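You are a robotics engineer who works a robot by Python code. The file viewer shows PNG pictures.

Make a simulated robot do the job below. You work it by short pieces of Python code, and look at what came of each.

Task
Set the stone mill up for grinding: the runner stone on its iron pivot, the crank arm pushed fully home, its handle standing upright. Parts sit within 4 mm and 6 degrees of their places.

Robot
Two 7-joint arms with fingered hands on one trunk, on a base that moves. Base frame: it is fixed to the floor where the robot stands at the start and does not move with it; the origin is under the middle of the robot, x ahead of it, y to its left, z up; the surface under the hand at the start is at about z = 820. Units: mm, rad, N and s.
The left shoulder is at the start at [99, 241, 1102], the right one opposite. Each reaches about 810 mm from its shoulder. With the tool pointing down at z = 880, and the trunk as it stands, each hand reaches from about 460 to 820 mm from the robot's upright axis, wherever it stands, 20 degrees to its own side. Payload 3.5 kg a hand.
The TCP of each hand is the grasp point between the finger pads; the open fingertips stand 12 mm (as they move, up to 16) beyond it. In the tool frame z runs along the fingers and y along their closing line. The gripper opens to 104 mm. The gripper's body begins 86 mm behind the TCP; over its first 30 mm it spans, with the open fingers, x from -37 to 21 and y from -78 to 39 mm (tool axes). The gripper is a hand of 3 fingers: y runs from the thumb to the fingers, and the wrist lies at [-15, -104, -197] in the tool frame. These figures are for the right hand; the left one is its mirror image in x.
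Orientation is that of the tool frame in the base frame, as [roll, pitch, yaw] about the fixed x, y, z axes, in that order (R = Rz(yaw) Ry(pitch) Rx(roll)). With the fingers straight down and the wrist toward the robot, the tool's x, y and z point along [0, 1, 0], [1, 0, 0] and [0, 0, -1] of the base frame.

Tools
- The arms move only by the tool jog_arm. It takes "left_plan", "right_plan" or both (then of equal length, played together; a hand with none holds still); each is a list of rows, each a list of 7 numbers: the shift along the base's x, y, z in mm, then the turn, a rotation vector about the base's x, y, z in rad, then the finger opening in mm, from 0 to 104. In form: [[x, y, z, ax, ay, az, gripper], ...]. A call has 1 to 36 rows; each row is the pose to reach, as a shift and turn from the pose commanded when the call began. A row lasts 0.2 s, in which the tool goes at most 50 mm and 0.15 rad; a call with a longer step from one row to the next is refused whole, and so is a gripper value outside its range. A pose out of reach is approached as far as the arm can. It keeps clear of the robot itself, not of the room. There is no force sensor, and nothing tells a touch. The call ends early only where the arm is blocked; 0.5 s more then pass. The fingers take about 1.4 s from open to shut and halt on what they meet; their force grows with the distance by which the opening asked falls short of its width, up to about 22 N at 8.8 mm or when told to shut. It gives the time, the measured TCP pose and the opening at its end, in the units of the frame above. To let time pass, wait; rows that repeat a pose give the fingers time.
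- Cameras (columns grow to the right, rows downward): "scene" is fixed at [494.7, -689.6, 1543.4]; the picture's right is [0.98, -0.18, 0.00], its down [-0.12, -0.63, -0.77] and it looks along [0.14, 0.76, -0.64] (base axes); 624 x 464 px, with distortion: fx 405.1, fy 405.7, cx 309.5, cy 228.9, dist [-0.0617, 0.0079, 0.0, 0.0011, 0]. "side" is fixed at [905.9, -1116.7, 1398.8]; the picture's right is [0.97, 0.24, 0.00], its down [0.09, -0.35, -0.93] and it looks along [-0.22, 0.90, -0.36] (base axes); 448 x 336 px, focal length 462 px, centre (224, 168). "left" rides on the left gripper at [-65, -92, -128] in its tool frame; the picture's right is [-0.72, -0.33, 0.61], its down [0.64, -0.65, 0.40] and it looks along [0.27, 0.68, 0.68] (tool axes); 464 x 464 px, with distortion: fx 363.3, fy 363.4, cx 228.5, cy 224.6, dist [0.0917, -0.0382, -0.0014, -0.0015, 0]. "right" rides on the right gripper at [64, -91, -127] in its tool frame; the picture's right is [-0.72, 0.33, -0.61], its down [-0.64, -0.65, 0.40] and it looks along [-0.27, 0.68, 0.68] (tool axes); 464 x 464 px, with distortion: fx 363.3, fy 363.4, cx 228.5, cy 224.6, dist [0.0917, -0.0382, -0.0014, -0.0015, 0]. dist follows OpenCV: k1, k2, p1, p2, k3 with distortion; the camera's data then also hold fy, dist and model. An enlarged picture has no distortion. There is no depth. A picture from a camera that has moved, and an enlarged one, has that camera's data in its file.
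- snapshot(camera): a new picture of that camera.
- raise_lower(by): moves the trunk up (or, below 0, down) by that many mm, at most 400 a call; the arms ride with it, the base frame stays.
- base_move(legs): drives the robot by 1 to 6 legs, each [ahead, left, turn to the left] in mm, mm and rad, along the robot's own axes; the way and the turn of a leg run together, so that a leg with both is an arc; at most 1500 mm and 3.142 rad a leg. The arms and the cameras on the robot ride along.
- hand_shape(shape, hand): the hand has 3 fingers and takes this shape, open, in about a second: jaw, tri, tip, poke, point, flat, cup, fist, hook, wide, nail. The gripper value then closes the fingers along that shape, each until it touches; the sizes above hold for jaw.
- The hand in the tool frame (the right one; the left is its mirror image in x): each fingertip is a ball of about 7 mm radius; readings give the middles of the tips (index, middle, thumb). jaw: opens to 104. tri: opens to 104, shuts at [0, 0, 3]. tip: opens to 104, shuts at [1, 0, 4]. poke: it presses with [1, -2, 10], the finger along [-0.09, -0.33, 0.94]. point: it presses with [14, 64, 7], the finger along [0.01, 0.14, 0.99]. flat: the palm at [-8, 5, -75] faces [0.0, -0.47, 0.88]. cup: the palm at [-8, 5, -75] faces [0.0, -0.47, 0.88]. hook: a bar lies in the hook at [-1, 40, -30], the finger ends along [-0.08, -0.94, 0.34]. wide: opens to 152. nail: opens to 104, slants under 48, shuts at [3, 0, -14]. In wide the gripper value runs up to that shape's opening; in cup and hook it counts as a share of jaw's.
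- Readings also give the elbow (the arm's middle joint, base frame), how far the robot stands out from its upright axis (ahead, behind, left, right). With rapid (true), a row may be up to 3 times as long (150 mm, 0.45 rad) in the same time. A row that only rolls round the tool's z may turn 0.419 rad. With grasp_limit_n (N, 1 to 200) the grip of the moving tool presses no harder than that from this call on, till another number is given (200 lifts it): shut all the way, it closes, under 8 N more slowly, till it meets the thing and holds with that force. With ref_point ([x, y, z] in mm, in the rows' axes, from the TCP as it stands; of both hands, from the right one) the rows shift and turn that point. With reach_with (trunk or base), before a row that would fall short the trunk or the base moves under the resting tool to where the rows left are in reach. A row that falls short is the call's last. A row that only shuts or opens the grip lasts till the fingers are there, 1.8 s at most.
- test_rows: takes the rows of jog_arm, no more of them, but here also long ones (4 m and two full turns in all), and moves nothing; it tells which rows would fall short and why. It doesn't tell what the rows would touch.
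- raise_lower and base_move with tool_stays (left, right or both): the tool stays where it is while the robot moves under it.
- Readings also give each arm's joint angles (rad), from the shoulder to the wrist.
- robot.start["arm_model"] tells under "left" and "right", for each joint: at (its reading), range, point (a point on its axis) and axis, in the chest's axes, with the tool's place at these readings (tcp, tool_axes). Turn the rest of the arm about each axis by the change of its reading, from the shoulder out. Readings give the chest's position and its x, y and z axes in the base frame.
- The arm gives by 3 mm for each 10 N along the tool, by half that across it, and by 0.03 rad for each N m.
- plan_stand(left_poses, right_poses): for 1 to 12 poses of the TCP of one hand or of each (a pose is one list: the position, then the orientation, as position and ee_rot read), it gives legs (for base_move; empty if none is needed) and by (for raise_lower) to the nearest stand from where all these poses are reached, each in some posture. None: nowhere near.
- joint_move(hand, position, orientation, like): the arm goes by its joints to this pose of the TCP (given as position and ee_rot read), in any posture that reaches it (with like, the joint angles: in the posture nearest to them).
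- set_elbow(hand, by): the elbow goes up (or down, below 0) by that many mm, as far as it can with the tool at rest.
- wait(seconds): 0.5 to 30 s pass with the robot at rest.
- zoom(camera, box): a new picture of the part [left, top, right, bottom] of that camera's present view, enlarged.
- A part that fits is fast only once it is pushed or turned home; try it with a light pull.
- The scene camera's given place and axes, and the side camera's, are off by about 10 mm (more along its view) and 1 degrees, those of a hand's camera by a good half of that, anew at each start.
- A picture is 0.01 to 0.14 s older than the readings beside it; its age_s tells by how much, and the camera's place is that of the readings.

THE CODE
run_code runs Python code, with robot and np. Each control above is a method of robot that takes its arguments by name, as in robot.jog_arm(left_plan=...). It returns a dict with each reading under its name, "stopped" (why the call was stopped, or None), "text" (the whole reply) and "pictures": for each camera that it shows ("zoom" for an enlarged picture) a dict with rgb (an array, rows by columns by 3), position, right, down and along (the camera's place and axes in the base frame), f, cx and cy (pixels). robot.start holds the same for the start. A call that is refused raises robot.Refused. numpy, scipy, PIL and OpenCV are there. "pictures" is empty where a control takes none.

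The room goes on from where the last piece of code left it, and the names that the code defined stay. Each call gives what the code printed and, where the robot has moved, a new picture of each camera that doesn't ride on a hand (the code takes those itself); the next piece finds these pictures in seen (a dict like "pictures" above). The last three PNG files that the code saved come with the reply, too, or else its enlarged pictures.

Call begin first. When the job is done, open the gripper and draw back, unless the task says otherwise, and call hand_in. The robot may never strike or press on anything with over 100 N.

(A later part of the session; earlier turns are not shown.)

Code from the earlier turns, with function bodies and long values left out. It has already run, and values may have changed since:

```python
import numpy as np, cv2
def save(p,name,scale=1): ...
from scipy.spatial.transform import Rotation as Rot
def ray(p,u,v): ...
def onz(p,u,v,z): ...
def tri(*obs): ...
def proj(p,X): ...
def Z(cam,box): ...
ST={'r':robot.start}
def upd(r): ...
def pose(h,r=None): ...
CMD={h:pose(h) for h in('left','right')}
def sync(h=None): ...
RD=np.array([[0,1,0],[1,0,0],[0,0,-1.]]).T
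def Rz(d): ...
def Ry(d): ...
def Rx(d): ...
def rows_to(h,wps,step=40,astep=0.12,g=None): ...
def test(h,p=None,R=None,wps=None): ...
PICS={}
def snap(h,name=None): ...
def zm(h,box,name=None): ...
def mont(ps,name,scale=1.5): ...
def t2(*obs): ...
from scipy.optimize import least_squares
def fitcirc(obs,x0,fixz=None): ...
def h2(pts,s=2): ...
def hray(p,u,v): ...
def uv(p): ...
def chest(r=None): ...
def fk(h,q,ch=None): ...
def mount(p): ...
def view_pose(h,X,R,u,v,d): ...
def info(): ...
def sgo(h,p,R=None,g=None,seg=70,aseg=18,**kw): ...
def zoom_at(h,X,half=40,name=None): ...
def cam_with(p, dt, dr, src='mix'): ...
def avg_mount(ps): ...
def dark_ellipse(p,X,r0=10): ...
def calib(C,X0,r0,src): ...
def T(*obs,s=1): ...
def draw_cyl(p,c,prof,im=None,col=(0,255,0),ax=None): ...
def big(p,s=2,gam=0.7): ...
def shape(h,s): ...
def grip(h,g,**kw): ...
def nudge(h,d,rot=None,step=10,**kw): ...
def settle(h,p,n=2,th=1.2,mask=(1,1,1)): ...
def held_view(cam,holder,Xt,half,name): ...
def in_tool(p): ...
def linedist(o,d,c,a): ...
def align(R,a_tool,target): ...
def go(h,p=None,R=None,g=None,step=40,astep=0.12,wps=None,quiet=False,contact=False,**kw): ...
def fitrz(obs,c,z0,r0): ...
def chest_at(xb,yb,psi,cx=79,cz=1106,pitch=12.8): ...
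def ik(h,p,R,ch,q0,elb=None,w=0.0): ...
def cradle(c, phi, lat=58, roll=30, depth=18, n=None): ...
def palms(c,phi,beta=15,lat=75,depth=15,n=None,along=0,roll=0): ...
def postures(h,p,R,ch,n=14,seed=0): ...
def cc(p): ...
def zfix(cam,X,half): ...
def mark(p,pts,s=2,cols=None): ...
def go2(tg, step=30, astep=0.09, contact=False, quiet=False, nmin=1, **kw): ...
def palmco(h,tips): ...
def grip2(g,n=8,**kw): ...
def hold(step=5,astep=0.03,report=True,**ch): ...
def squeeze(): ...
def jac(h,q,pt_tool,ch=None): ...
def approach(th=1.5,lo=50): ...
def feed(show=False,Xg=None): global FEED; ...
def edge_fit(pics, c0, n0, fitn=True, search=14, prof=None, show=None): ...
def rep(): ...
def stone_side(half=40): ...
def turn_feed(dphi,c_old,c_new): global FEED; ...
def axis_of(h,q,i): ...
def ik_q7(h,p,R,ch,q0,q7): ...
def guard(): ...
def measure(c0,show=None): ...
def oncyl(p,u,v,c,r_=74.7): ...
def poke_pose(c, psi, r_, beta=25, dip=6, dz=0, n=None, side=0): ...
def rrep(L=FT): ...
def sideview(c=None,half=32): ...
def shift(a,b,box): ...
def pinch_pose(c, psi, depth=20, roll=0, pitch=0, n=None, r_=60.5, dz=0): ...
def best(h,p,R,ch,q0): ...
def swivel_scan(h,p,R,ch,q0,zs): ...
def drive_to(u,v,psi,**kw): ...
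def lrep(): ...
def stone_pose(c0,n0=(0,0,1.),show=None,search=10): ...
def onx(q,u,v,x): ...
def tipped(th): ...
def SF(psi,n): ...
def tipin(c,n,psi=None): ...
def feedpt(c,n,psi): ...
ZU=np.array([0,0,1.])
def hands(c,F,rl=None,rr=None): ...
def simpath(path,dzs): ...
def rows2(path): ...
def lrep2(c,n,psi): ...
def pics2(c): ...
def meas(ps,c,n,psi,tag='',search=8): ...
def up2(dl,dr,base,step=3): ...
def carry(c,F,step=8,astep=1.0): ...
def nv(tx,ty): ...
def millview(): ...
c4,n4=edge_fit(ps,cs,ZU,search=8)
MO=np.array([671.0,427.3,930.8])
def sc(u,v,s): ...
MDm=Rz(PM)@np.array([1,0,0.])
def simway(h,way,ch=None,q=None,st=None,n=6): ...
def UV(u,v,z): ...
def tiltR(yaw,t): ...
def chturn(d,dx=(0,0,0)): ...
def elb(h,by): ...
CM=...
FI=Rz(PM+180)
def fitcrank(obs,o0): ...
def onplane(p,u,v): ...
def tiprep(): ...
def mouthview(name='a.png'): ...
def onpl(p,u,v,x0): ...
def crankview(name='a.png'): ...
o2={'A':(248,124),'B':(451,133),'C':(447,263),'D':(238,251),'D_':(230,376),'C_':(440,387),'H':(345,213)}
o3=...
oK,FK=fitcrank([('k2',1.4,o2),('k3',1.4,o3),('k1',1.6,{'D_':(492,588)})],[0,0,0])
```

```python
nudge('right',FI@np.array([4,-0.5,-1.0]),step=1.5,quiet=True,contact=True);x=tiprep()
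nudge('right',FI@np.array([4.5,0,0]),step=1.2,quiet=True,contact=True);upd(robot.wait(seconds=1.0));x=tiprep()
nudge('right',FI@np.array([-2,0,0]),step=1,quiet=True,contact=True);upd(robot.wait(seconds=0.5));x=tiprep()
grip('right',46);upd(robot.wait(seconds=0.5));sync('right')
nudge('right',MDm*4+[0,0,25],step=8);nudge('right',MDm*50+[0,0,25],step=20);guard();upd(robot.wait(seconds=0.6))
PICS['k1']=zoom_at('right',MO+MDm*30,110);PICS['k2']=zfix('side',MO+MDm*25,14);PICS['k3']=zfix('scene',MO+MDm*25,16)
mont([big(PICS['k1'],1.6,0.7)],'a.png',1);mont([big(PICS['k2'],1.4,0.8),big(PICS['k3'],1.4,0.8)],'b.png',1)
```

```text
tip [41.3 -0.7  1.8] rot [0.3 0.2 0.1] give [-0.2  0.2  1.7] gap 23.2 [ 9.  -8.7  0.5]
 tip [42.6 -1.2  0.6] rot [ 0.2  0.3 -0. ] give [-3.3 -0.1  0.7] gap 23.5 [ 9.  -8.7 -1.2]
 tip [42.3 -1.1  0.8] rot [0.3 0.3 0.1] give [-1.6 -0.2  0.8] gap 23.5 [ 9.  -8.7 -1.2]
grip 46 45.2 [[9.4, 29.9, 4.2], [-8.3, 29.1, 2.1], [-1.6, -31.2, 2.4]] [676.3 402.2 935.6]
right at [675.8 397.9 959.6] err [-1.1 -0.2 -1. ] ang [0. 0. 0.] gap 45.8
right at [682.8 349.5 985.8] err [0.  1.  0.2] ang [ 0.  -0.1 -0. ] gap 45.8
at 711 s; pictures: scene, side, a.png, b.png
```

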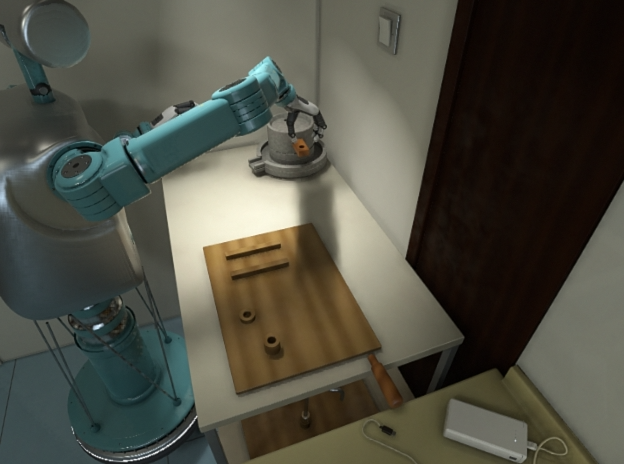

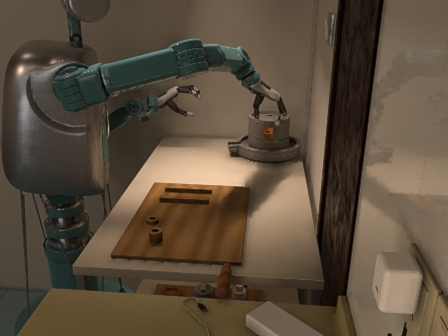

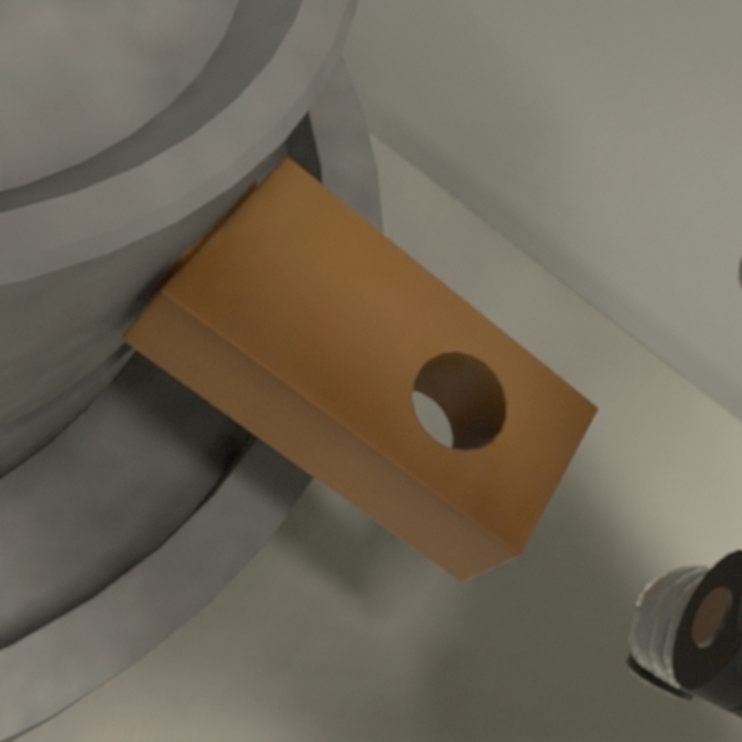

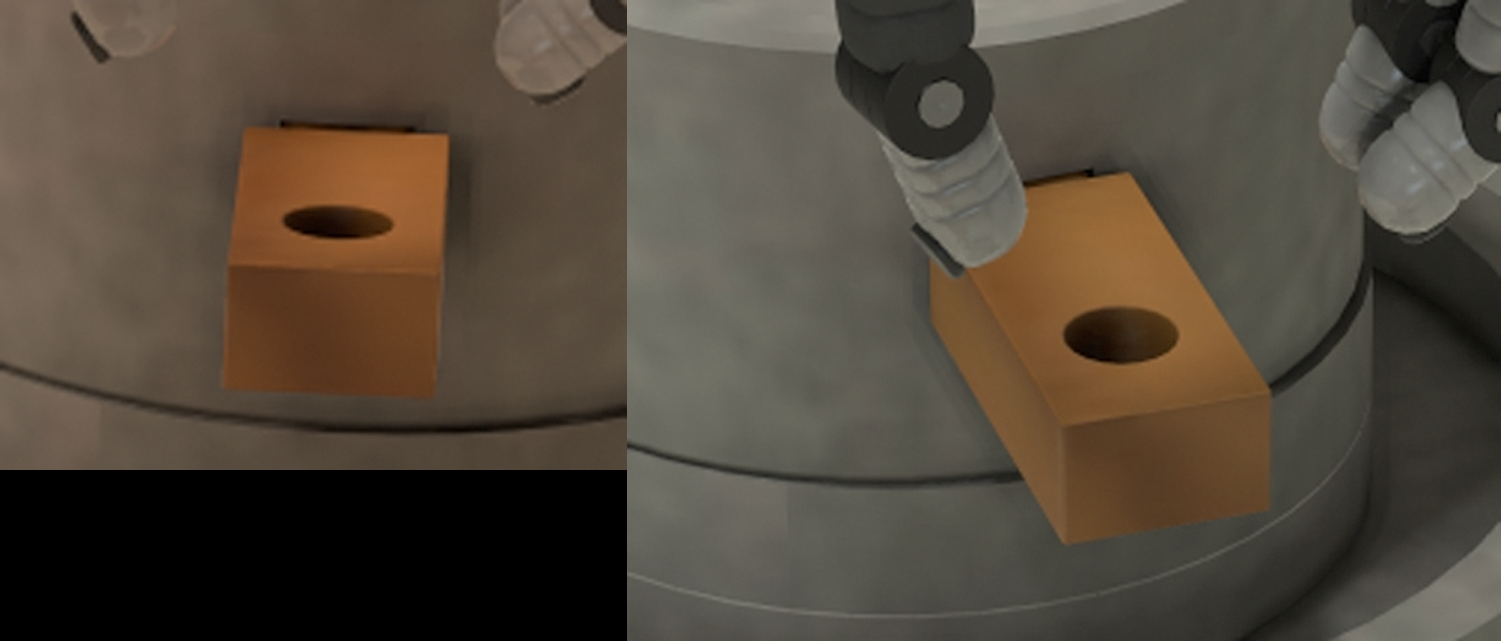

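```python
o1={'A':(162,292),'B':(288,157),'C':(598,409),'D':(521,552),'D_':(462,581),'A_':(123,338),'H':(459.5,401)}
o2={'A':(245,127),'B':(448,135),'C':(443,275),'D':(229,264),'D_':(223,388),'C_':(435,399),'H':(337.5,222)}
o3={'B':(1129-627,172),'C':(1271-627,392),'D':(1064-627,426),'C_':(1270-627,510),'D_':(1065-627,545),'H':(1121-627,334.5)}
oK,FK=fitcrank([('k2',1.4,o2),('k3',1.4,o3),('k1',1.6,o1)],[0,0,0]);print('shoulder from stone axis',np.hypot(*(oK-c4)[:2]))
HOLE=oK+FK@np.array(CM['H']);print('hole',HOLE,'axis',np.degrees(FK[:2,2]))
HC=np.array([706,-327,832.])
PICS['h1']=zfix('scene',HC,38);PICS['h2']=zfix('side',HC,34)
mont([big(PICS['h1'],1.5,0.7),big(PICS['h2'],1.9,0.7)],'a.png',1)
```

```text
shoulder rel [-0.6 -1.6  0.4] rot [ 0.7 -2.   0.9] tip rel [40.7 -0.9  1.9] rms 0.29
shoulder from stone axis 74.56100583096364
hole [678.9 381.6 939.4] axis [ 0.9 -1.9]
at 711 s; pictures: a.png
```

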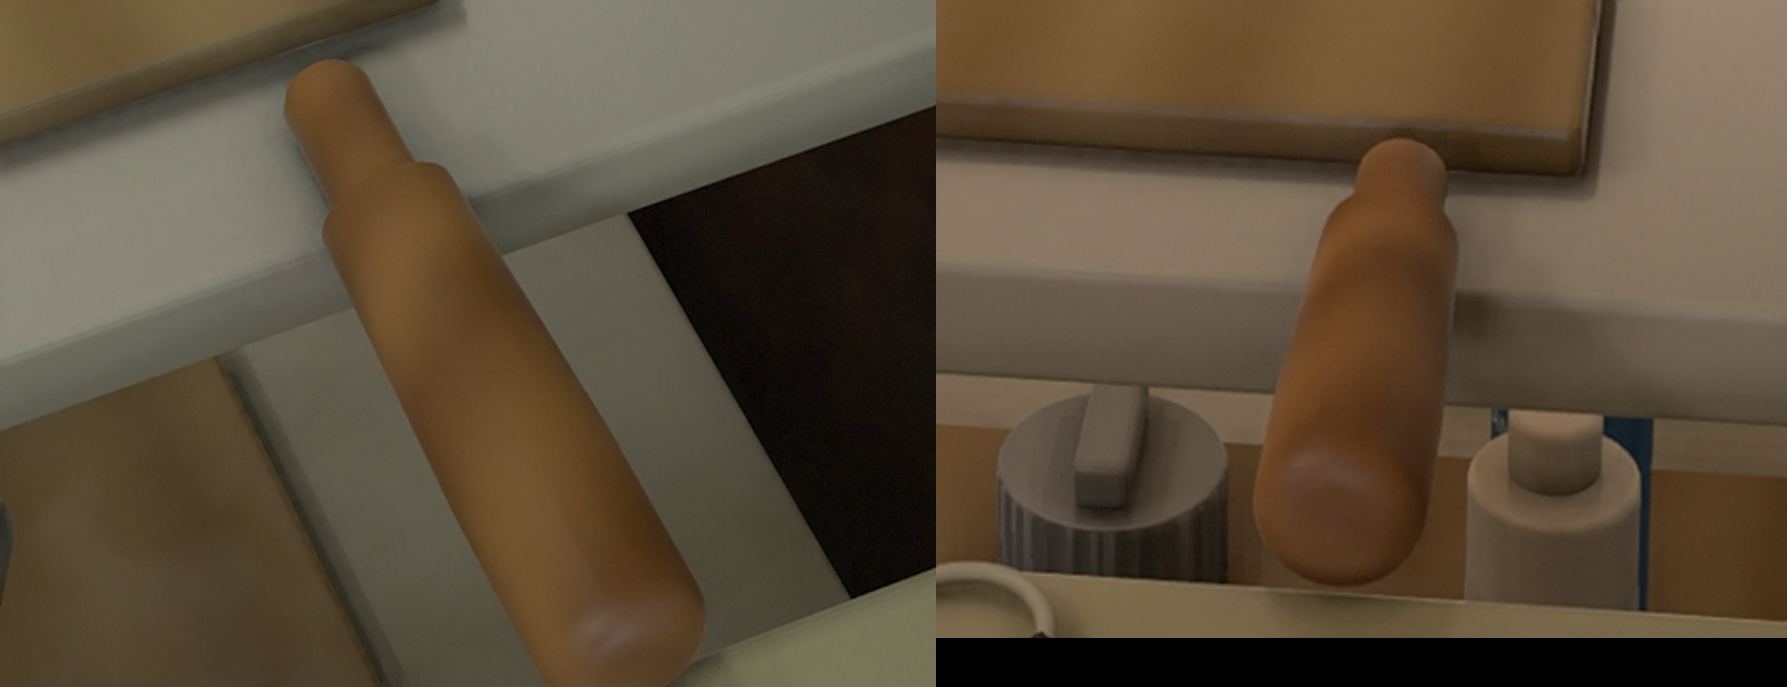

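```python
sgo('right',[655,250,1000],Rz(25)@RD);guard()
drive_to(55,-130,9);guard();info()
RH=Rz(7)@RD
sgo('right',HC+[0,10,130],RH,g=50);guard();info();upd(robot.wait(seconds=0.8))
PICS['h3']=zoom_at('right',HC,120);PICS['h1']=zfix('scene',HC+[0,-10,0],48);PICS['h2']=zfix('side',HC,34)
mont([big(PICS['h3'],2,0.7)],'a.png',1);mont([big(PICS['h1'],1.5,0.7),big(PICS['h2'],1.9,0.7)],'b.png',1)
```

```text
right at [652.6 252.5 998.6] err [-2.4  2.5 -1.4] ang [-0.1 -0.3  0.1] gap 45.8
base uv [  49.4 -134.5] 9.281916281119337
left tcp [526.4 116.7 985. ] elbow [53.7, 152.6, 851.4] uv [ 76.9 142.3] wrist uv [327.2 105.2] [379.1  91.2] q [-0.101, 0.119, -0.068, 2.416, 0.407, -0.36, -0.253]
right tcp [ 690.7 -213.4  998.2] elbow [451.5, -474.7, 1238.3] uv [ 371.7 -539.5] wrist uv [ 543.5 -323.3] [ 576.5 -326.7] q [2.159, 0.665, -1.97, 1.749, 1.234, -1.138, 1.288]
base [69.8, -125.1, 0.162] out [664.0, 240.0, 325.0, 479.0] chest [132.6, -113.5, 1150.9] [-245.0, 509.0]
right at [ 705.1 -318.   964.1] err [-0.9 -1.   2.1] ang [-0.1  0.3 -0.1] gap 49.2
left tcp [526.3 116.5 984.8] elbow [50.6, 153.0, 855.0] uv [ 73.9 143.2] wrist uv [326.9 105.2] [378.9  91.3] q [-0.105, 0.122, -0.07, 2.407, 0.408, -0.349, -0.255]
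right tcp [ 705.1 -318.   964.1] elbow [412.4, -544.0, 1207.1] uv [ 322.2 -601.8] wrist uv [ 543.7 -435.1] [ 576.4 -436.4] q [2.096, 0.939, -2.011, 1.749, 1.213, -0.974, 0.995]
base [69.8, -125.6, 0.162] out [663.0, 240.0, 326.0, 542.0] chest [131.6, -113.6, 1153.7] [-245.0, 509.0]
at 719 s; pictures: scene, side, a.png, b.png
```

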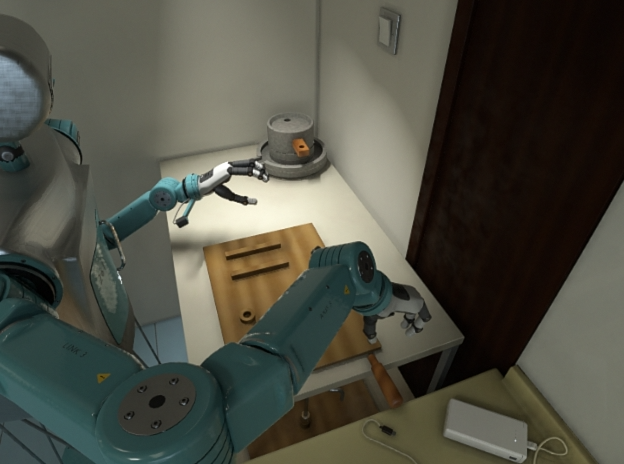

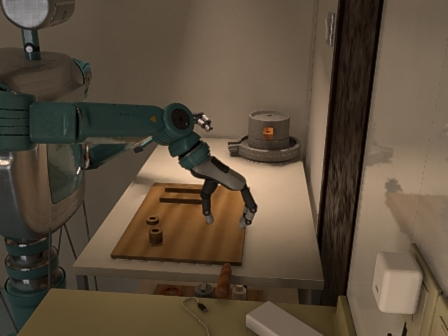

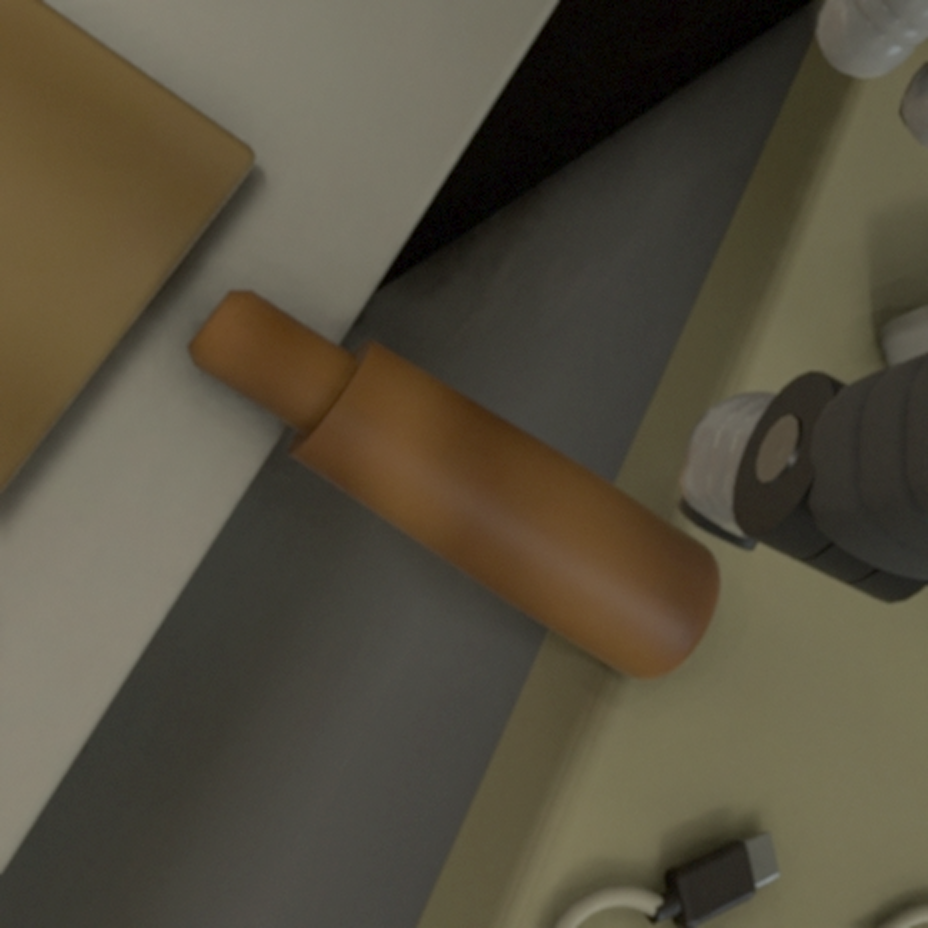

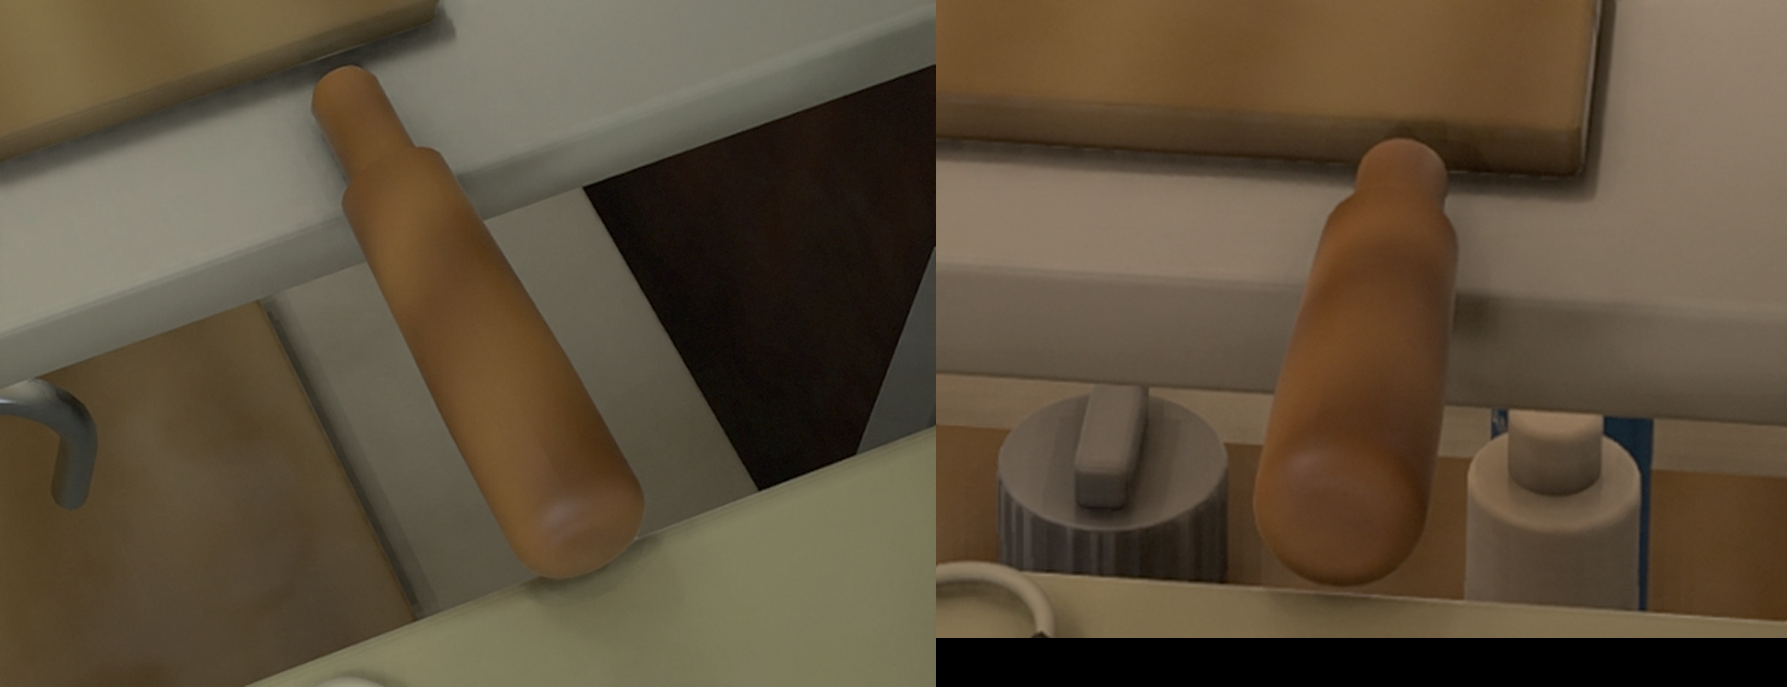

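```python
sil=[('h3',2,0,[(260,297),(350,351),(205,372),(292,427)],[(380,346),(500,418),(620,488),(695,539),(300,461),(400,522),(545,626),(612,667)]),
('h1',1.5,0,[(318,125),(340,165),(385,95),(410,140)],[(347,220),(400,330),(460,450),(505,532),(450,170),(520,287),(590,400),(632,473)]),
('h2',1.9,936,[],[(1320,235),(1290,345),(1265,450),(1458,260),(1450,350),(1437,450)])]
def hres(x,sil,shp):
    o=x[:3];a=np.array([x[3],-1,x[4]]);a/=np.linalg.norm(a);out=[]
    for nm,s,off,peg,grp in sil:
        p=cc(nm)
        for kind,L_ in((0,peg),(1,grp)):
            for u,v in L_:
                c,d=ray(p,*sc(u-off,v,s));n=np.cross(a,d);n/=np.linalg.norm(n);dist=abs((c-o)@n)
                sa=np.linalg.lstsq(np.array([a,-d]).T,c-o,rcond=None)[0][0]
                out.append(dist-(x[5] if kind==0 else x[6]+x[7]*sa/50+x[8]*(sa/50)**2))
    for nm,s,u,v in shp:
        c,d=ray(cc(nm),*sc(u,v,s));out.append(np.linalg.lstsq(np.array([a,-d]).T,c-o,rcond=None)[0][0])
    return np.array(out)
s_=least_squares(hres,[702,-300,832,0.12,0,8,12,1,0],args=(sil,[('h3',2,371,342),('h3',2,291,455)]));x=s_.x
HS=x[:3];HA=np.array([x[3],-1,x[4]]);HA/=np.linalg.norm(HA)
print(HS,HA,np.degrees(np.arctan2(HA[1],HA[0])),np.degrees(np.arcsin(HA[2])),x[5:].round(2),np.sqrt(np.mean(s_.fun**2)))
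def axial(nm,s,u,v,o=None,a=None):
    o=HS if o is None else o;a=HA if a is None else a
    c,d=ray(cc(nm),*sc(u,v,s));return np.linalg.lstsq(np.array([a,-d]).T,c-o,rcond=None)[0][0]
print('tip',axial('h3',2,190,346),axial('h3',2,228,292),'chamfer',axial('h3',2,250,291),'end',axial('h3',2,698,630))
print('uv shoulder',uv(HS),'end',uv(HS+HA*95),(HS+HA*95)[2])
for u,v in((556,5),(380,285),(150,650),(5,870)): X=onz(cc('h3'),*sc(u,v,2),819.5);print('table edge',uv(X))
a1=T(('h1',760,490),s=1.5) if False else None
for z in(800,810,820,830):
    print(z,'desk edge scene',uv(onz(cc('h1'),*sc(640,538,1.5),z)),'side',uv(onz(cc('h2'),*sc(1340-936,593,1.9),z)),'right',uv(onz(cc('h3'),*sc(620,672,2),z)))
```

```text
[ 702.3 -300.3  828.9] [ 0.1 -1.   0. ] -81.63607813932862 2.318543824429814 [ 7.8 11.8  2.  -0.4] 0.287425907615044
tip -25.9374042507479 -26.399302982428342 chamfer -23.39597774689448 end 87.06139311404594
uv shoulder [ 646.7 -406.5] end [ 645.6 -501.4] 832.7616907154915
table edge [ 756.7 -404.5]
table edge [ 674.  -404.7]
table edge [ 599.  -404.8]
table edge [ 564.8 -404.1]
800 desk edge scene [ 668.1 -477.1] side [ 643.6 -463.7] right [ 641.1 -496.6]
810 desk edge scene [ 664.2 -481. ] side [ 644.9 -476.9] right [ 637.9 -491.7]
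820 desk edge scene [ 660.3 -484.9] side [ 646.1 -490.2] right [ 634.6 -486.8]
830 desk edge scene [ 656.4 -488.8] side [ 647.4 -503.4] right [ 631.4 -481.9]
at 719 s; pictures: none, as the robot has not moved
```

```python
xt=-HA;yt=np.cross([0,0,-1.],xt);yt/=np.linalg.norm(yt);zt=np.cross(xt,yt);RH=np.array([xt,yt,zt]).T;print(RH)
PH=HS+HA*50-zt*2.0
def hrep():
    t,R=pose('right');print('  tips',np.array([RH.T@(t+R@np.array(f)-HS-HA*50) for f in ST['r']['right_fingertips']]).ravel(),'gap',ST['r']['right_finger_gap'],'rot',np.degrees(Rot.from_matrix(RH.T@R).as_rotvec()))
go('right',PH-zt*50,RH,g=40,step=20);guard()
go('right',PH-zt*26,RH,step=8);settle('right',PH-zt*26,th=0.8);hrep()
mont([big(zoom_at('right',PH,110),1.3,0.7),big(zfix('side',PH,24),1.6,0.8)],'a.png',1)
```

```text
[[-0.1  1.   0. ]
 [ 1.   0.1 -0. ]
 [-0.   0.  -1. ]]
right at [ 709.6 -346.7  885. ] err [0.3 0.9 2.1] ang [0.3 0.2 0.1] gap 39.1
right at [ 708.5 -348.   859.9] err [-0.9  0.6  1. ] ang [0.3 0.2 0.2] gap 39.1
settled [ 709.3 -349.3  857. ] want [ 709.4 -348.6  858.9] cmd [ 709.5 -349.1  857.9]
  tips [  8.3  27.3 -22.2  -9.2  26.6 -21.9  -0.7 -27.2 -24.2] gap 39.1 rot [ 0.1  0.4 -0.4]
at 723 s; pictures: scene, side, a.png
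```

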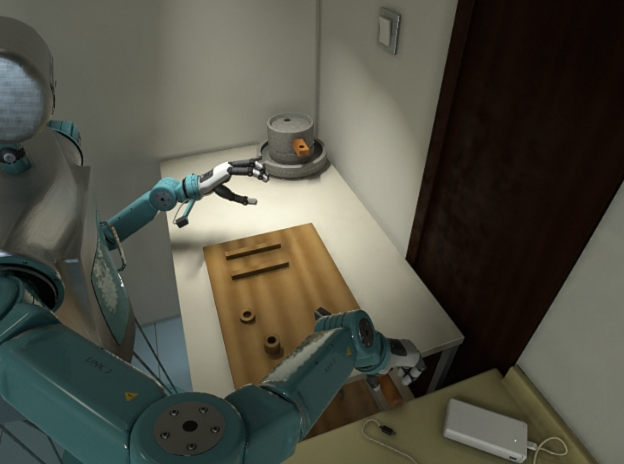

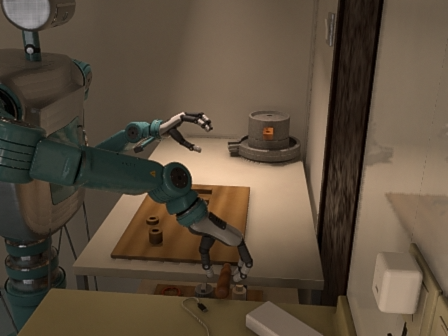

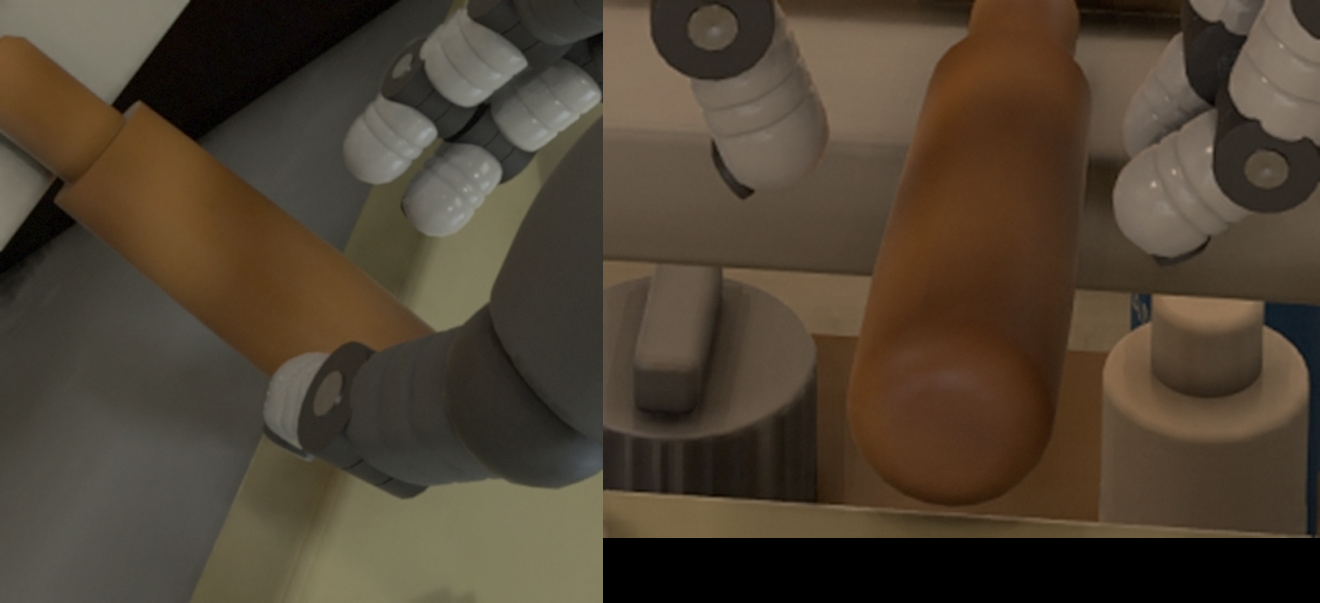

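```python
nudge('right',zt*25,step=5,quiet=True);upd(robot.wait(seconds=0.5));hrep()
a=big(zfix('side',PH,24),1.4,0.8)
grip('right',31);hrep()
grip('right',0,grasp_limit_n=6);hrep();upd(robot.wait(seconds=0.5))
grip('right',0,grasp_limit_n=200);upd(robot.wait(seconds=1.5));hrep()
mont([a,big(zfix('side',PH,24),1.4,0.8),big(zoom_at('right',PH,130),1.1,0.7)],'a.png',1)
```

```text
tips [  7.8  27.8   0.2  -9.7  27.    0.5  -0.9 -26.8  -1.9] gap 39.1 rot [ 0.1  0.3 -0.1]
grip 31 30.5 [[9.4, 22.7, 4.3], [-9.4, 22.1, 3.9], [0.4, -21.8, 2.7]] [ 710.  -350.6  834.8]
  tips [  8.4  23.    0.5 -10.4  22.4   0.2  -0.7 -21.5  -1.2] gap 30.5 rot [ 0.1  0.3 -0.1]
grip 0 23.3 [[9.3, 18.5, 4.6], [-8.7, 19.1, 4.5], [-0.4, -20.1, 2.8]] [ 709.9 -350.6  834.6]
  tips [  8.3  18.7   1.   -9.7  19.3   0.9  -1.5 -19.9  -0.8] gap 23.3 rot [ 0.1  0.3 -0.1]
grip 0 21.3 [[9.4, 16.5, 3.7], [-9.1, 18.4, 3.6], [-0.4, -19.4, 2.9]] [ 710.  -350.6  834.7]
  tips [  8.4  16.8  -0.   -9.2  18.1  -0.7  -1.5 -19.1  -0.8] gap 20.8 rot [ 0.1  0.3 -0.1]
at 729 s; pictures: scene, side, a.png
```

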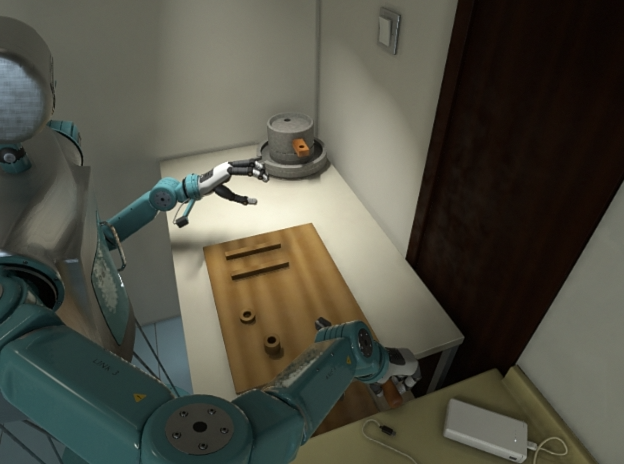

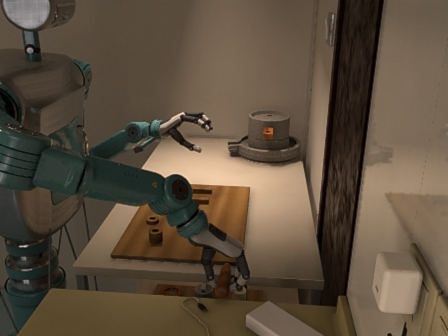

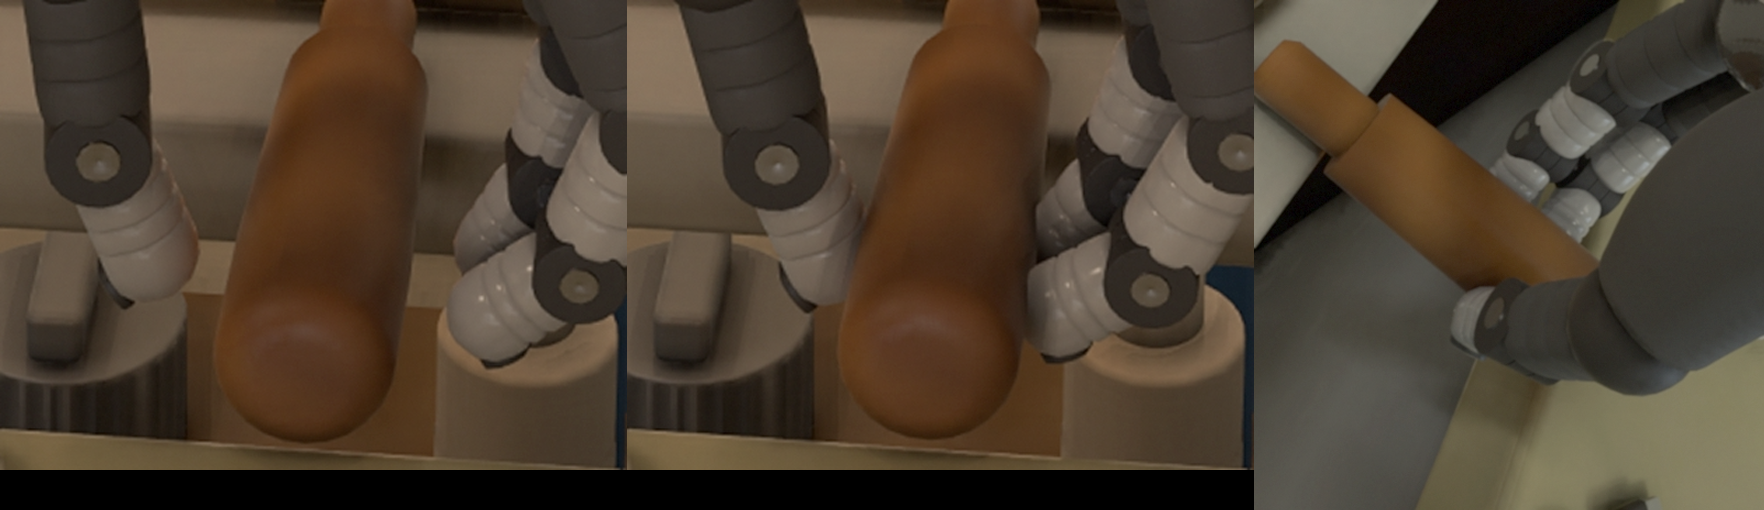

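```python
def inhand(): 
    t,R=pose('right');return zoom_at('right',t+R@np.array([30,0,3]),150)
i0=inhand()
nudge('right',[0,0,6],step=2,quiet=True);upd(robot.wait(seconds=1.0));i1=inhand();print(ST['r']['right_finger_gap'],ST['r']['right_fingertips'])
dd=np.abs(cv2.GaussianBlur(np.asarray(i0['rgb']).astype(np.float32),(0,0),2)[...,0]-cv2.GaussianBlur(np.asarray(i1['rgb']).astype(np.float32),(0,0),2)[...,0])
if ST['r']['right_finger_gap']>18.5:
    nudge('right',[0,0,40],step=10,quiet=True)
    go('right',np.array([700,-170,910.]),step=20);guard()
i2=inhand();print(ST['r']['right_finger_gap'],ST['r']['right_fingertips'])
mont([big(i0,1.1),big(i1,1.1),big(i2,1.1)],'a.png',1)
```

```text
20.8 [[9.4, 16.5, 3.7], [-8.2, 17.8, 3.0], [-0.4, -19.4, 2.9]]
right at [ 700.4 -170.5  911. ] err [ 0.4 -0.5  1. ] ang [0.2 0.2 0.1] gap 20.1
20.1 [[7.8, 16.2, 3.7], [-8.7, 17.8, 4.6], [-0.4, -19.3, 3.1]]
at 735 s; pictures: scene, side, a.png
```

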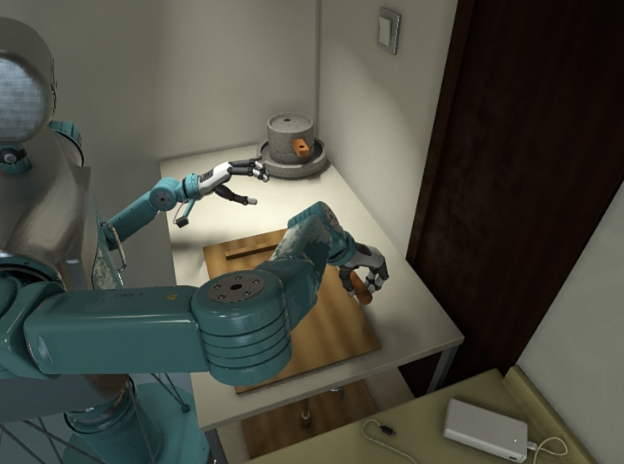

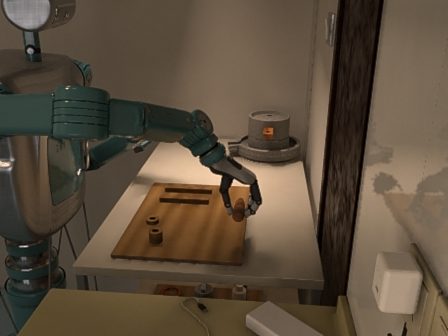

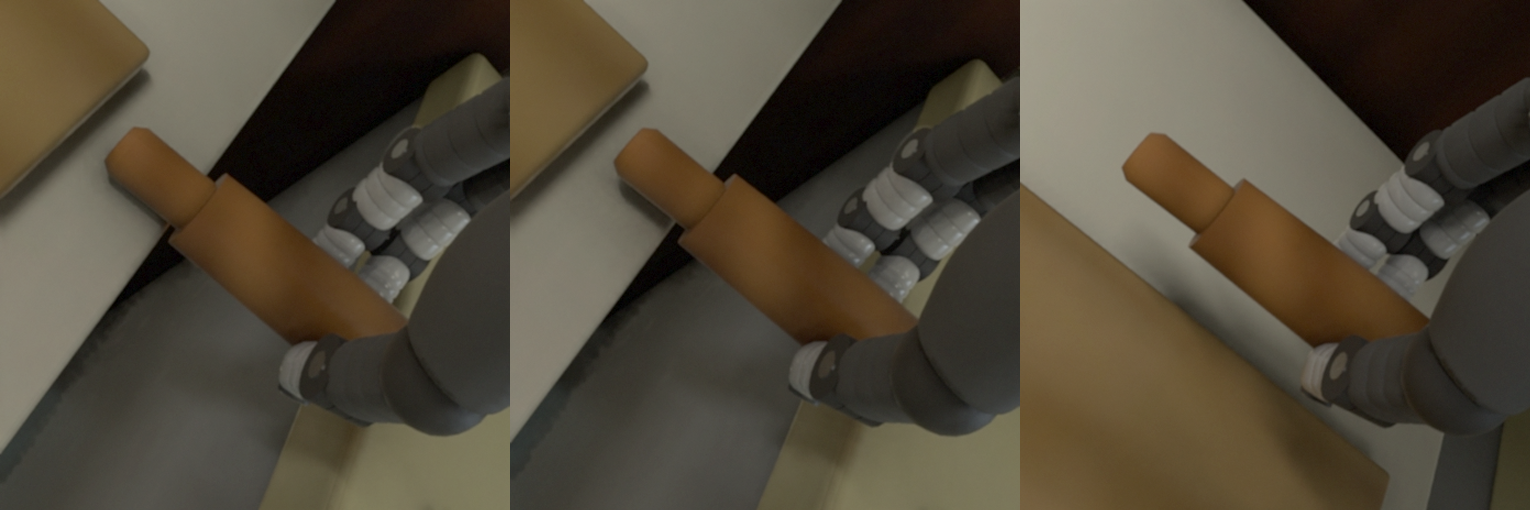

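```python
def upR(phi):
    z=np.array([np.cos(np.radians(phi)),np.sin(np.radians(phi)),0]);x=-ZU;return np.array([x,np.cross(z,x),z]).T
wayU=[(np.array([690,-120,980.]),CMD['right'][1]),(np.array([720,-100,1020.]),upR(15))]
qU=simway('right',wayU,n=10)
print(test('right',wps=[(p,R,None) for p,R in wayU]).split('\n')[0])
b=np.array(ST['r']['robot x, y, heading'][:2]+[0.])
for hd_,v_ in((10,90),(20,100),(30,100)):
    d=hd_-np.degrees(ST['r']['robot x, y, heading'][2]);sh_=UV(58,v_,0)-b;ch=chturn(d,sh_)
    st=(b+Rz(d)@(wayU[1][0]-b)+sh_,Rz(d)@wayU[1][1]);print('hd',hd_,st[0],uv(st[0]))
    for phi in(15,35):
        simway('right',[(HOLE+[0,0,90],upR(phi)),(HOLE+[0,0,48],upR(phi))],ch,qU.copy(),st)
```

```text
right [ 690. -120.  980.] 0.0 [ 2.07  0.39 -1.92  1.58  1.22 -1.16  1.31] el [ 410. -464.] 1228.0 wr [ 558. -232.] 1178.0
right [ 720. -100. 1020.] 0.0 [ 2.09  0.54 -2.44  1.85 -0.9  -0.8   1.19] el [ 392. -513.] 1216.0 wr [ 510. -336.] 1035.0
every row is in reach
hd 10 [ 693.   131.7 1020. ] [705.1  21.7]
right [ 679.  382. 1029.] 0.0 [ 1.93 -0.17 -2.23  1.23 -0.36 -0.71  0.95] el [435. -72.] 1182.0 wr [545. 146.] 1045.0
right [679. 382. 987.] 0.0 [ 1.82 -0.19 -2.26  1.16 -0.45 -0.73  0.99] el [436. -66.] 1149.0 wr [545. 146.] 1003.0
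right [ 679.  382. 1029.] 0.0 [ 1.88 -0.05 -2.22  1.11 -1.3  -0.51  1.74] el [ 444. -107.] 1169.0 wr [599.  90.] 1044.0
right [679. 382. 987.] 0.0 [ 1.78 -0.08 -2.26  1.03 -1.35 -0.57  1.75] el [443. -98.] 1139.0 wr [599.  90.] 1002.0
hd 20 [ 675.7  253.9 1020. ] [707.1 145.1]
right [ 679.  382. 1029.] 0.0 [ 2.03  0.08 -2.33  1.53 -0.31 -0.89  0.95] el [475. -67.] 1211.0 wr [545. 146.] 1045.0
right [679. 382. 987.] 0.0 [ 1.93  0.06 -2.35  1.46 -0.39 -0.93  0.98] el [479. -60.] 1180.0 wr [545. 146.] 1003.0
right [ 679.  382. 1029.] 0.0 [ 1.98  0.24 -2.3   1.43 -1.07 -0.61  1.47] el [ 483. -115.] 1195.0 wr [599.  90.] 1044.0
right [679. 382. 987.] 0.0 [ 1.88  0.22 -2.32  1.37 -1.12 -0.67  1.48] el [ 486. -107.] 1166.0 wr [599.  90.] 1002.0
hd 30 [ 640.7  361.8 1020. ] [689.4 257.1]
right [ 679.  382. 1029.] 0.0 [ 2.1   0.32 -2.4   1.75 -0.3  -1.02  0.91] el [511. -64.] 1226.0 wr [545. 146.] 1045.0
right [679. 382. 987.] 0.0 [ 1.99  0.29 -2.42  1.69 -0.38 -1.07  0.94] el [517. -55.] 1195.0 wr [545. 146.] 1003.0
right [ 679.  382. 1029.] 0.0 [ 2.07  0.5  -2.4   1.67 -0.96 -0.7   1.31] el [ 515. -118.] 1212.0 wr [599.  90.] 1045.0
right [679. 382. 987.] 0.0 [ 1.96  0.47 -2.41  1.6  -1.01 -0.76  1.33] el [ 520. -108.] 1184.0 wr [599.  90.] 1003.0
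at 735 s; pictures: scene, side
```

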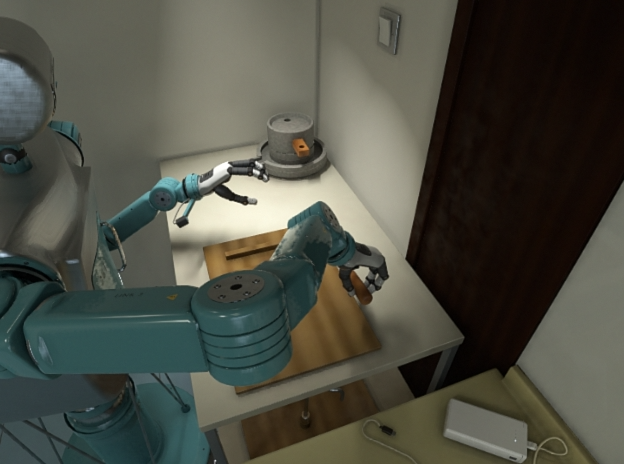

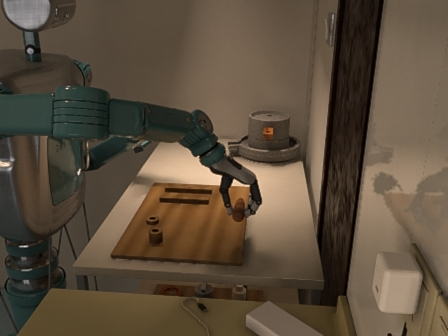

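```python
sgo('right',*wayU[0]);guard()
sgo('right',np.array([700,-100,1020.]),upR(15),aseg=25);guard();info()
print(ST['r']['right_finger_gap'],ST['r']['right_fingertips'])
i3=inhand()
if ST['r']['right_finger_gap']>18:
    drive_to(58,95,20);guard();info()
mont([big(i3,1.1),big(inhand(),1.1),big(snap('left'),1.1)],'a.png',1)
```

```text
right at [ 688.7 -120.6  981.5] err [-1.3 -0.6  1.5] ang [0.2 0.2 0.2] gap 20.1
right at [ 700.1  -98.9 1021. ] err [0.1 1.1 1. ] ang [-0.2  0.2 -0.3] gap 19.6
left tcp [526.3 116.5 985. ] elbow [56.3, 150.6, 849.7] uv [ 79.2 139.9] wrist uv [327.1 104.9] [379.1  91. ] q [-0.098, 0.117, -0.066, 2.423, 0.401, -0.37, -0.248]
right tcp [ 700.1  -98.9 1021. ] elbow [457.9, -484.0, 1170.7] uv [ 376.5 -549.7] wrist uv [ 490.8 -332.5] [ 531.3 -295.2] q [1.922, 0.703, -2.168, 1.941, -0.808, -0.665, 0.88]
base [69.8, -125.6, 0.162] out [643.0, 240.0, 325.0, 491.0] chest [133.2, -113.8, 1148.8] [-245.0, 509.0]
19.6 [[8.2, 17.0, 3.9], [-8.7, 17.8, 4.6], [-0.9, -19.6, 3.6]]
base uv [ 57.2 100.9] 19.652452372987238
left tcp [446.2 428.2 984.2] elbow [-24.4, 375.3, 847.5] uv [ 34.6 374.5] wrist uv [287.  384.9] [340.7 380.8] q [-0.098, 0.117, -0.066, 2.423, 0.401, -0.37, -0.248]
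right tcp [ 657.3  246.4 1022. ] elbow [491.4, -170.9, 1174.3] uv [ 458.6 -245.7] wrist uv [528.1 -14.7] [561.1  29.3] q [1.922, 0.702, -2.168, 1.941, -0.806, -0.667, 0.88]
base [40.7, 108.6, 0.343] out [643.0, 240.0, 325.0, 491.0] chest [102.1, 129.2, 1148.6] [-243.0, 511.0]
at 748 s; pictures: scene, side, a.png
```

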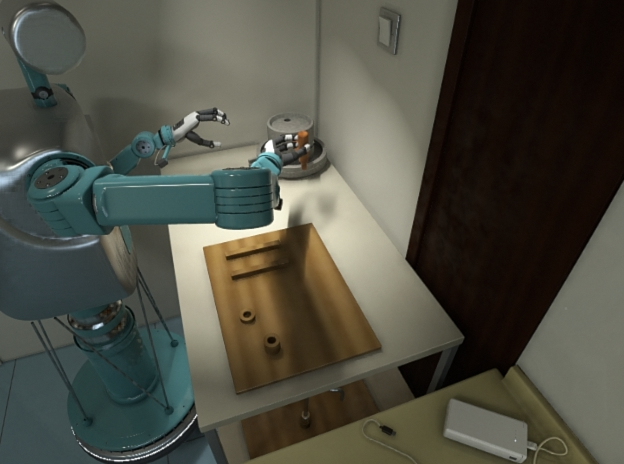

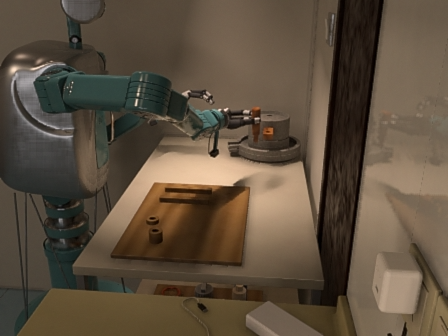

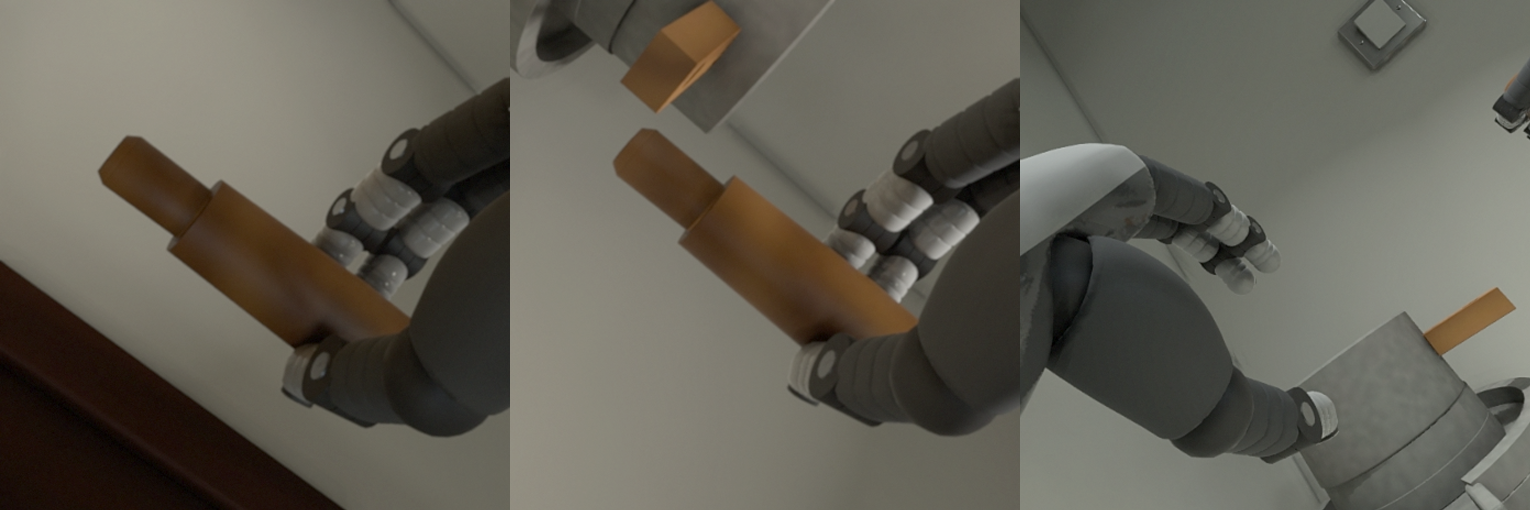

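```python
RU=upR(25);PU=HOLE-RU@np.array([50,-0.5,2.5])
go('right',PU+[-10,-60,48],RU,step=20);guard()
go('right',PU+[0,0,40],RU,step=12);guard();upd(robot.wait(seconds=0.8))
def pegviews(Xc,n=''):
    PICS['p1']=zoom_at('right',Xc,120);PICS['p2']=zfix('side',Xc,26);PICS['p3']=zfix('scene',Xc,32);PICS['p4']=zoom_at('left',Xc,60)
    mont([big(PICS['p1'],1.7,0.7),big(PICS['p4'],1.7,0.7)],'a.png',1);mont([big(PICS['p2'],1.9,0.8),big(PICS['p3'],1.4,0.8)],'b.png',1)
pegviews(HOLE+[0,0,40]);KT=pose('right');print(KT[0],np.degrees(Rot.from_matrix(KT[1]@RU.T).as_rotvec()));info()
```

```text
right at [ 667.3  319.1 1036.9] err [ 0.9 -1.9 -0.5] ang [-0.1  0.2  0.2] gap 19.7
right at [ 677.   379.8 1029. ] err [ 0.6 -1.2 -0.4] ang [-0.1  0.2  0.2] gap 19.7
[ 676.8  380.1 1029.2] [-0.1  0.2  0.2]
left tcp [446.1 428.7 984.2] elbow [-21.5, 376.7, 848.4] uv [ 37.7 375.4] wrist uv [287.  385.3] [340.6 381.2] q [-0.096, 0.115, -0.065, 2.428, 0.4, -0.375, -0.248]
right tcp [ 676.8  380.1 1029.2] elbow [500.2, -45.6, 1163.0] uv [ 486.9 -123.3] wrist uv [568.1 114.1] [601.2 158. ] q [1.869, 0.284, -2.075, 1.522, -0.614, -0.616, 0.873]
base [42.6, 108.5, 0.344] out [706.0, 240.0, 324.0, 374.0] chest [102.5, 129.8, 1146.8] [-243.0, 511.0]
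at 753 s; pictures: scene, side, a.png, b.png
```

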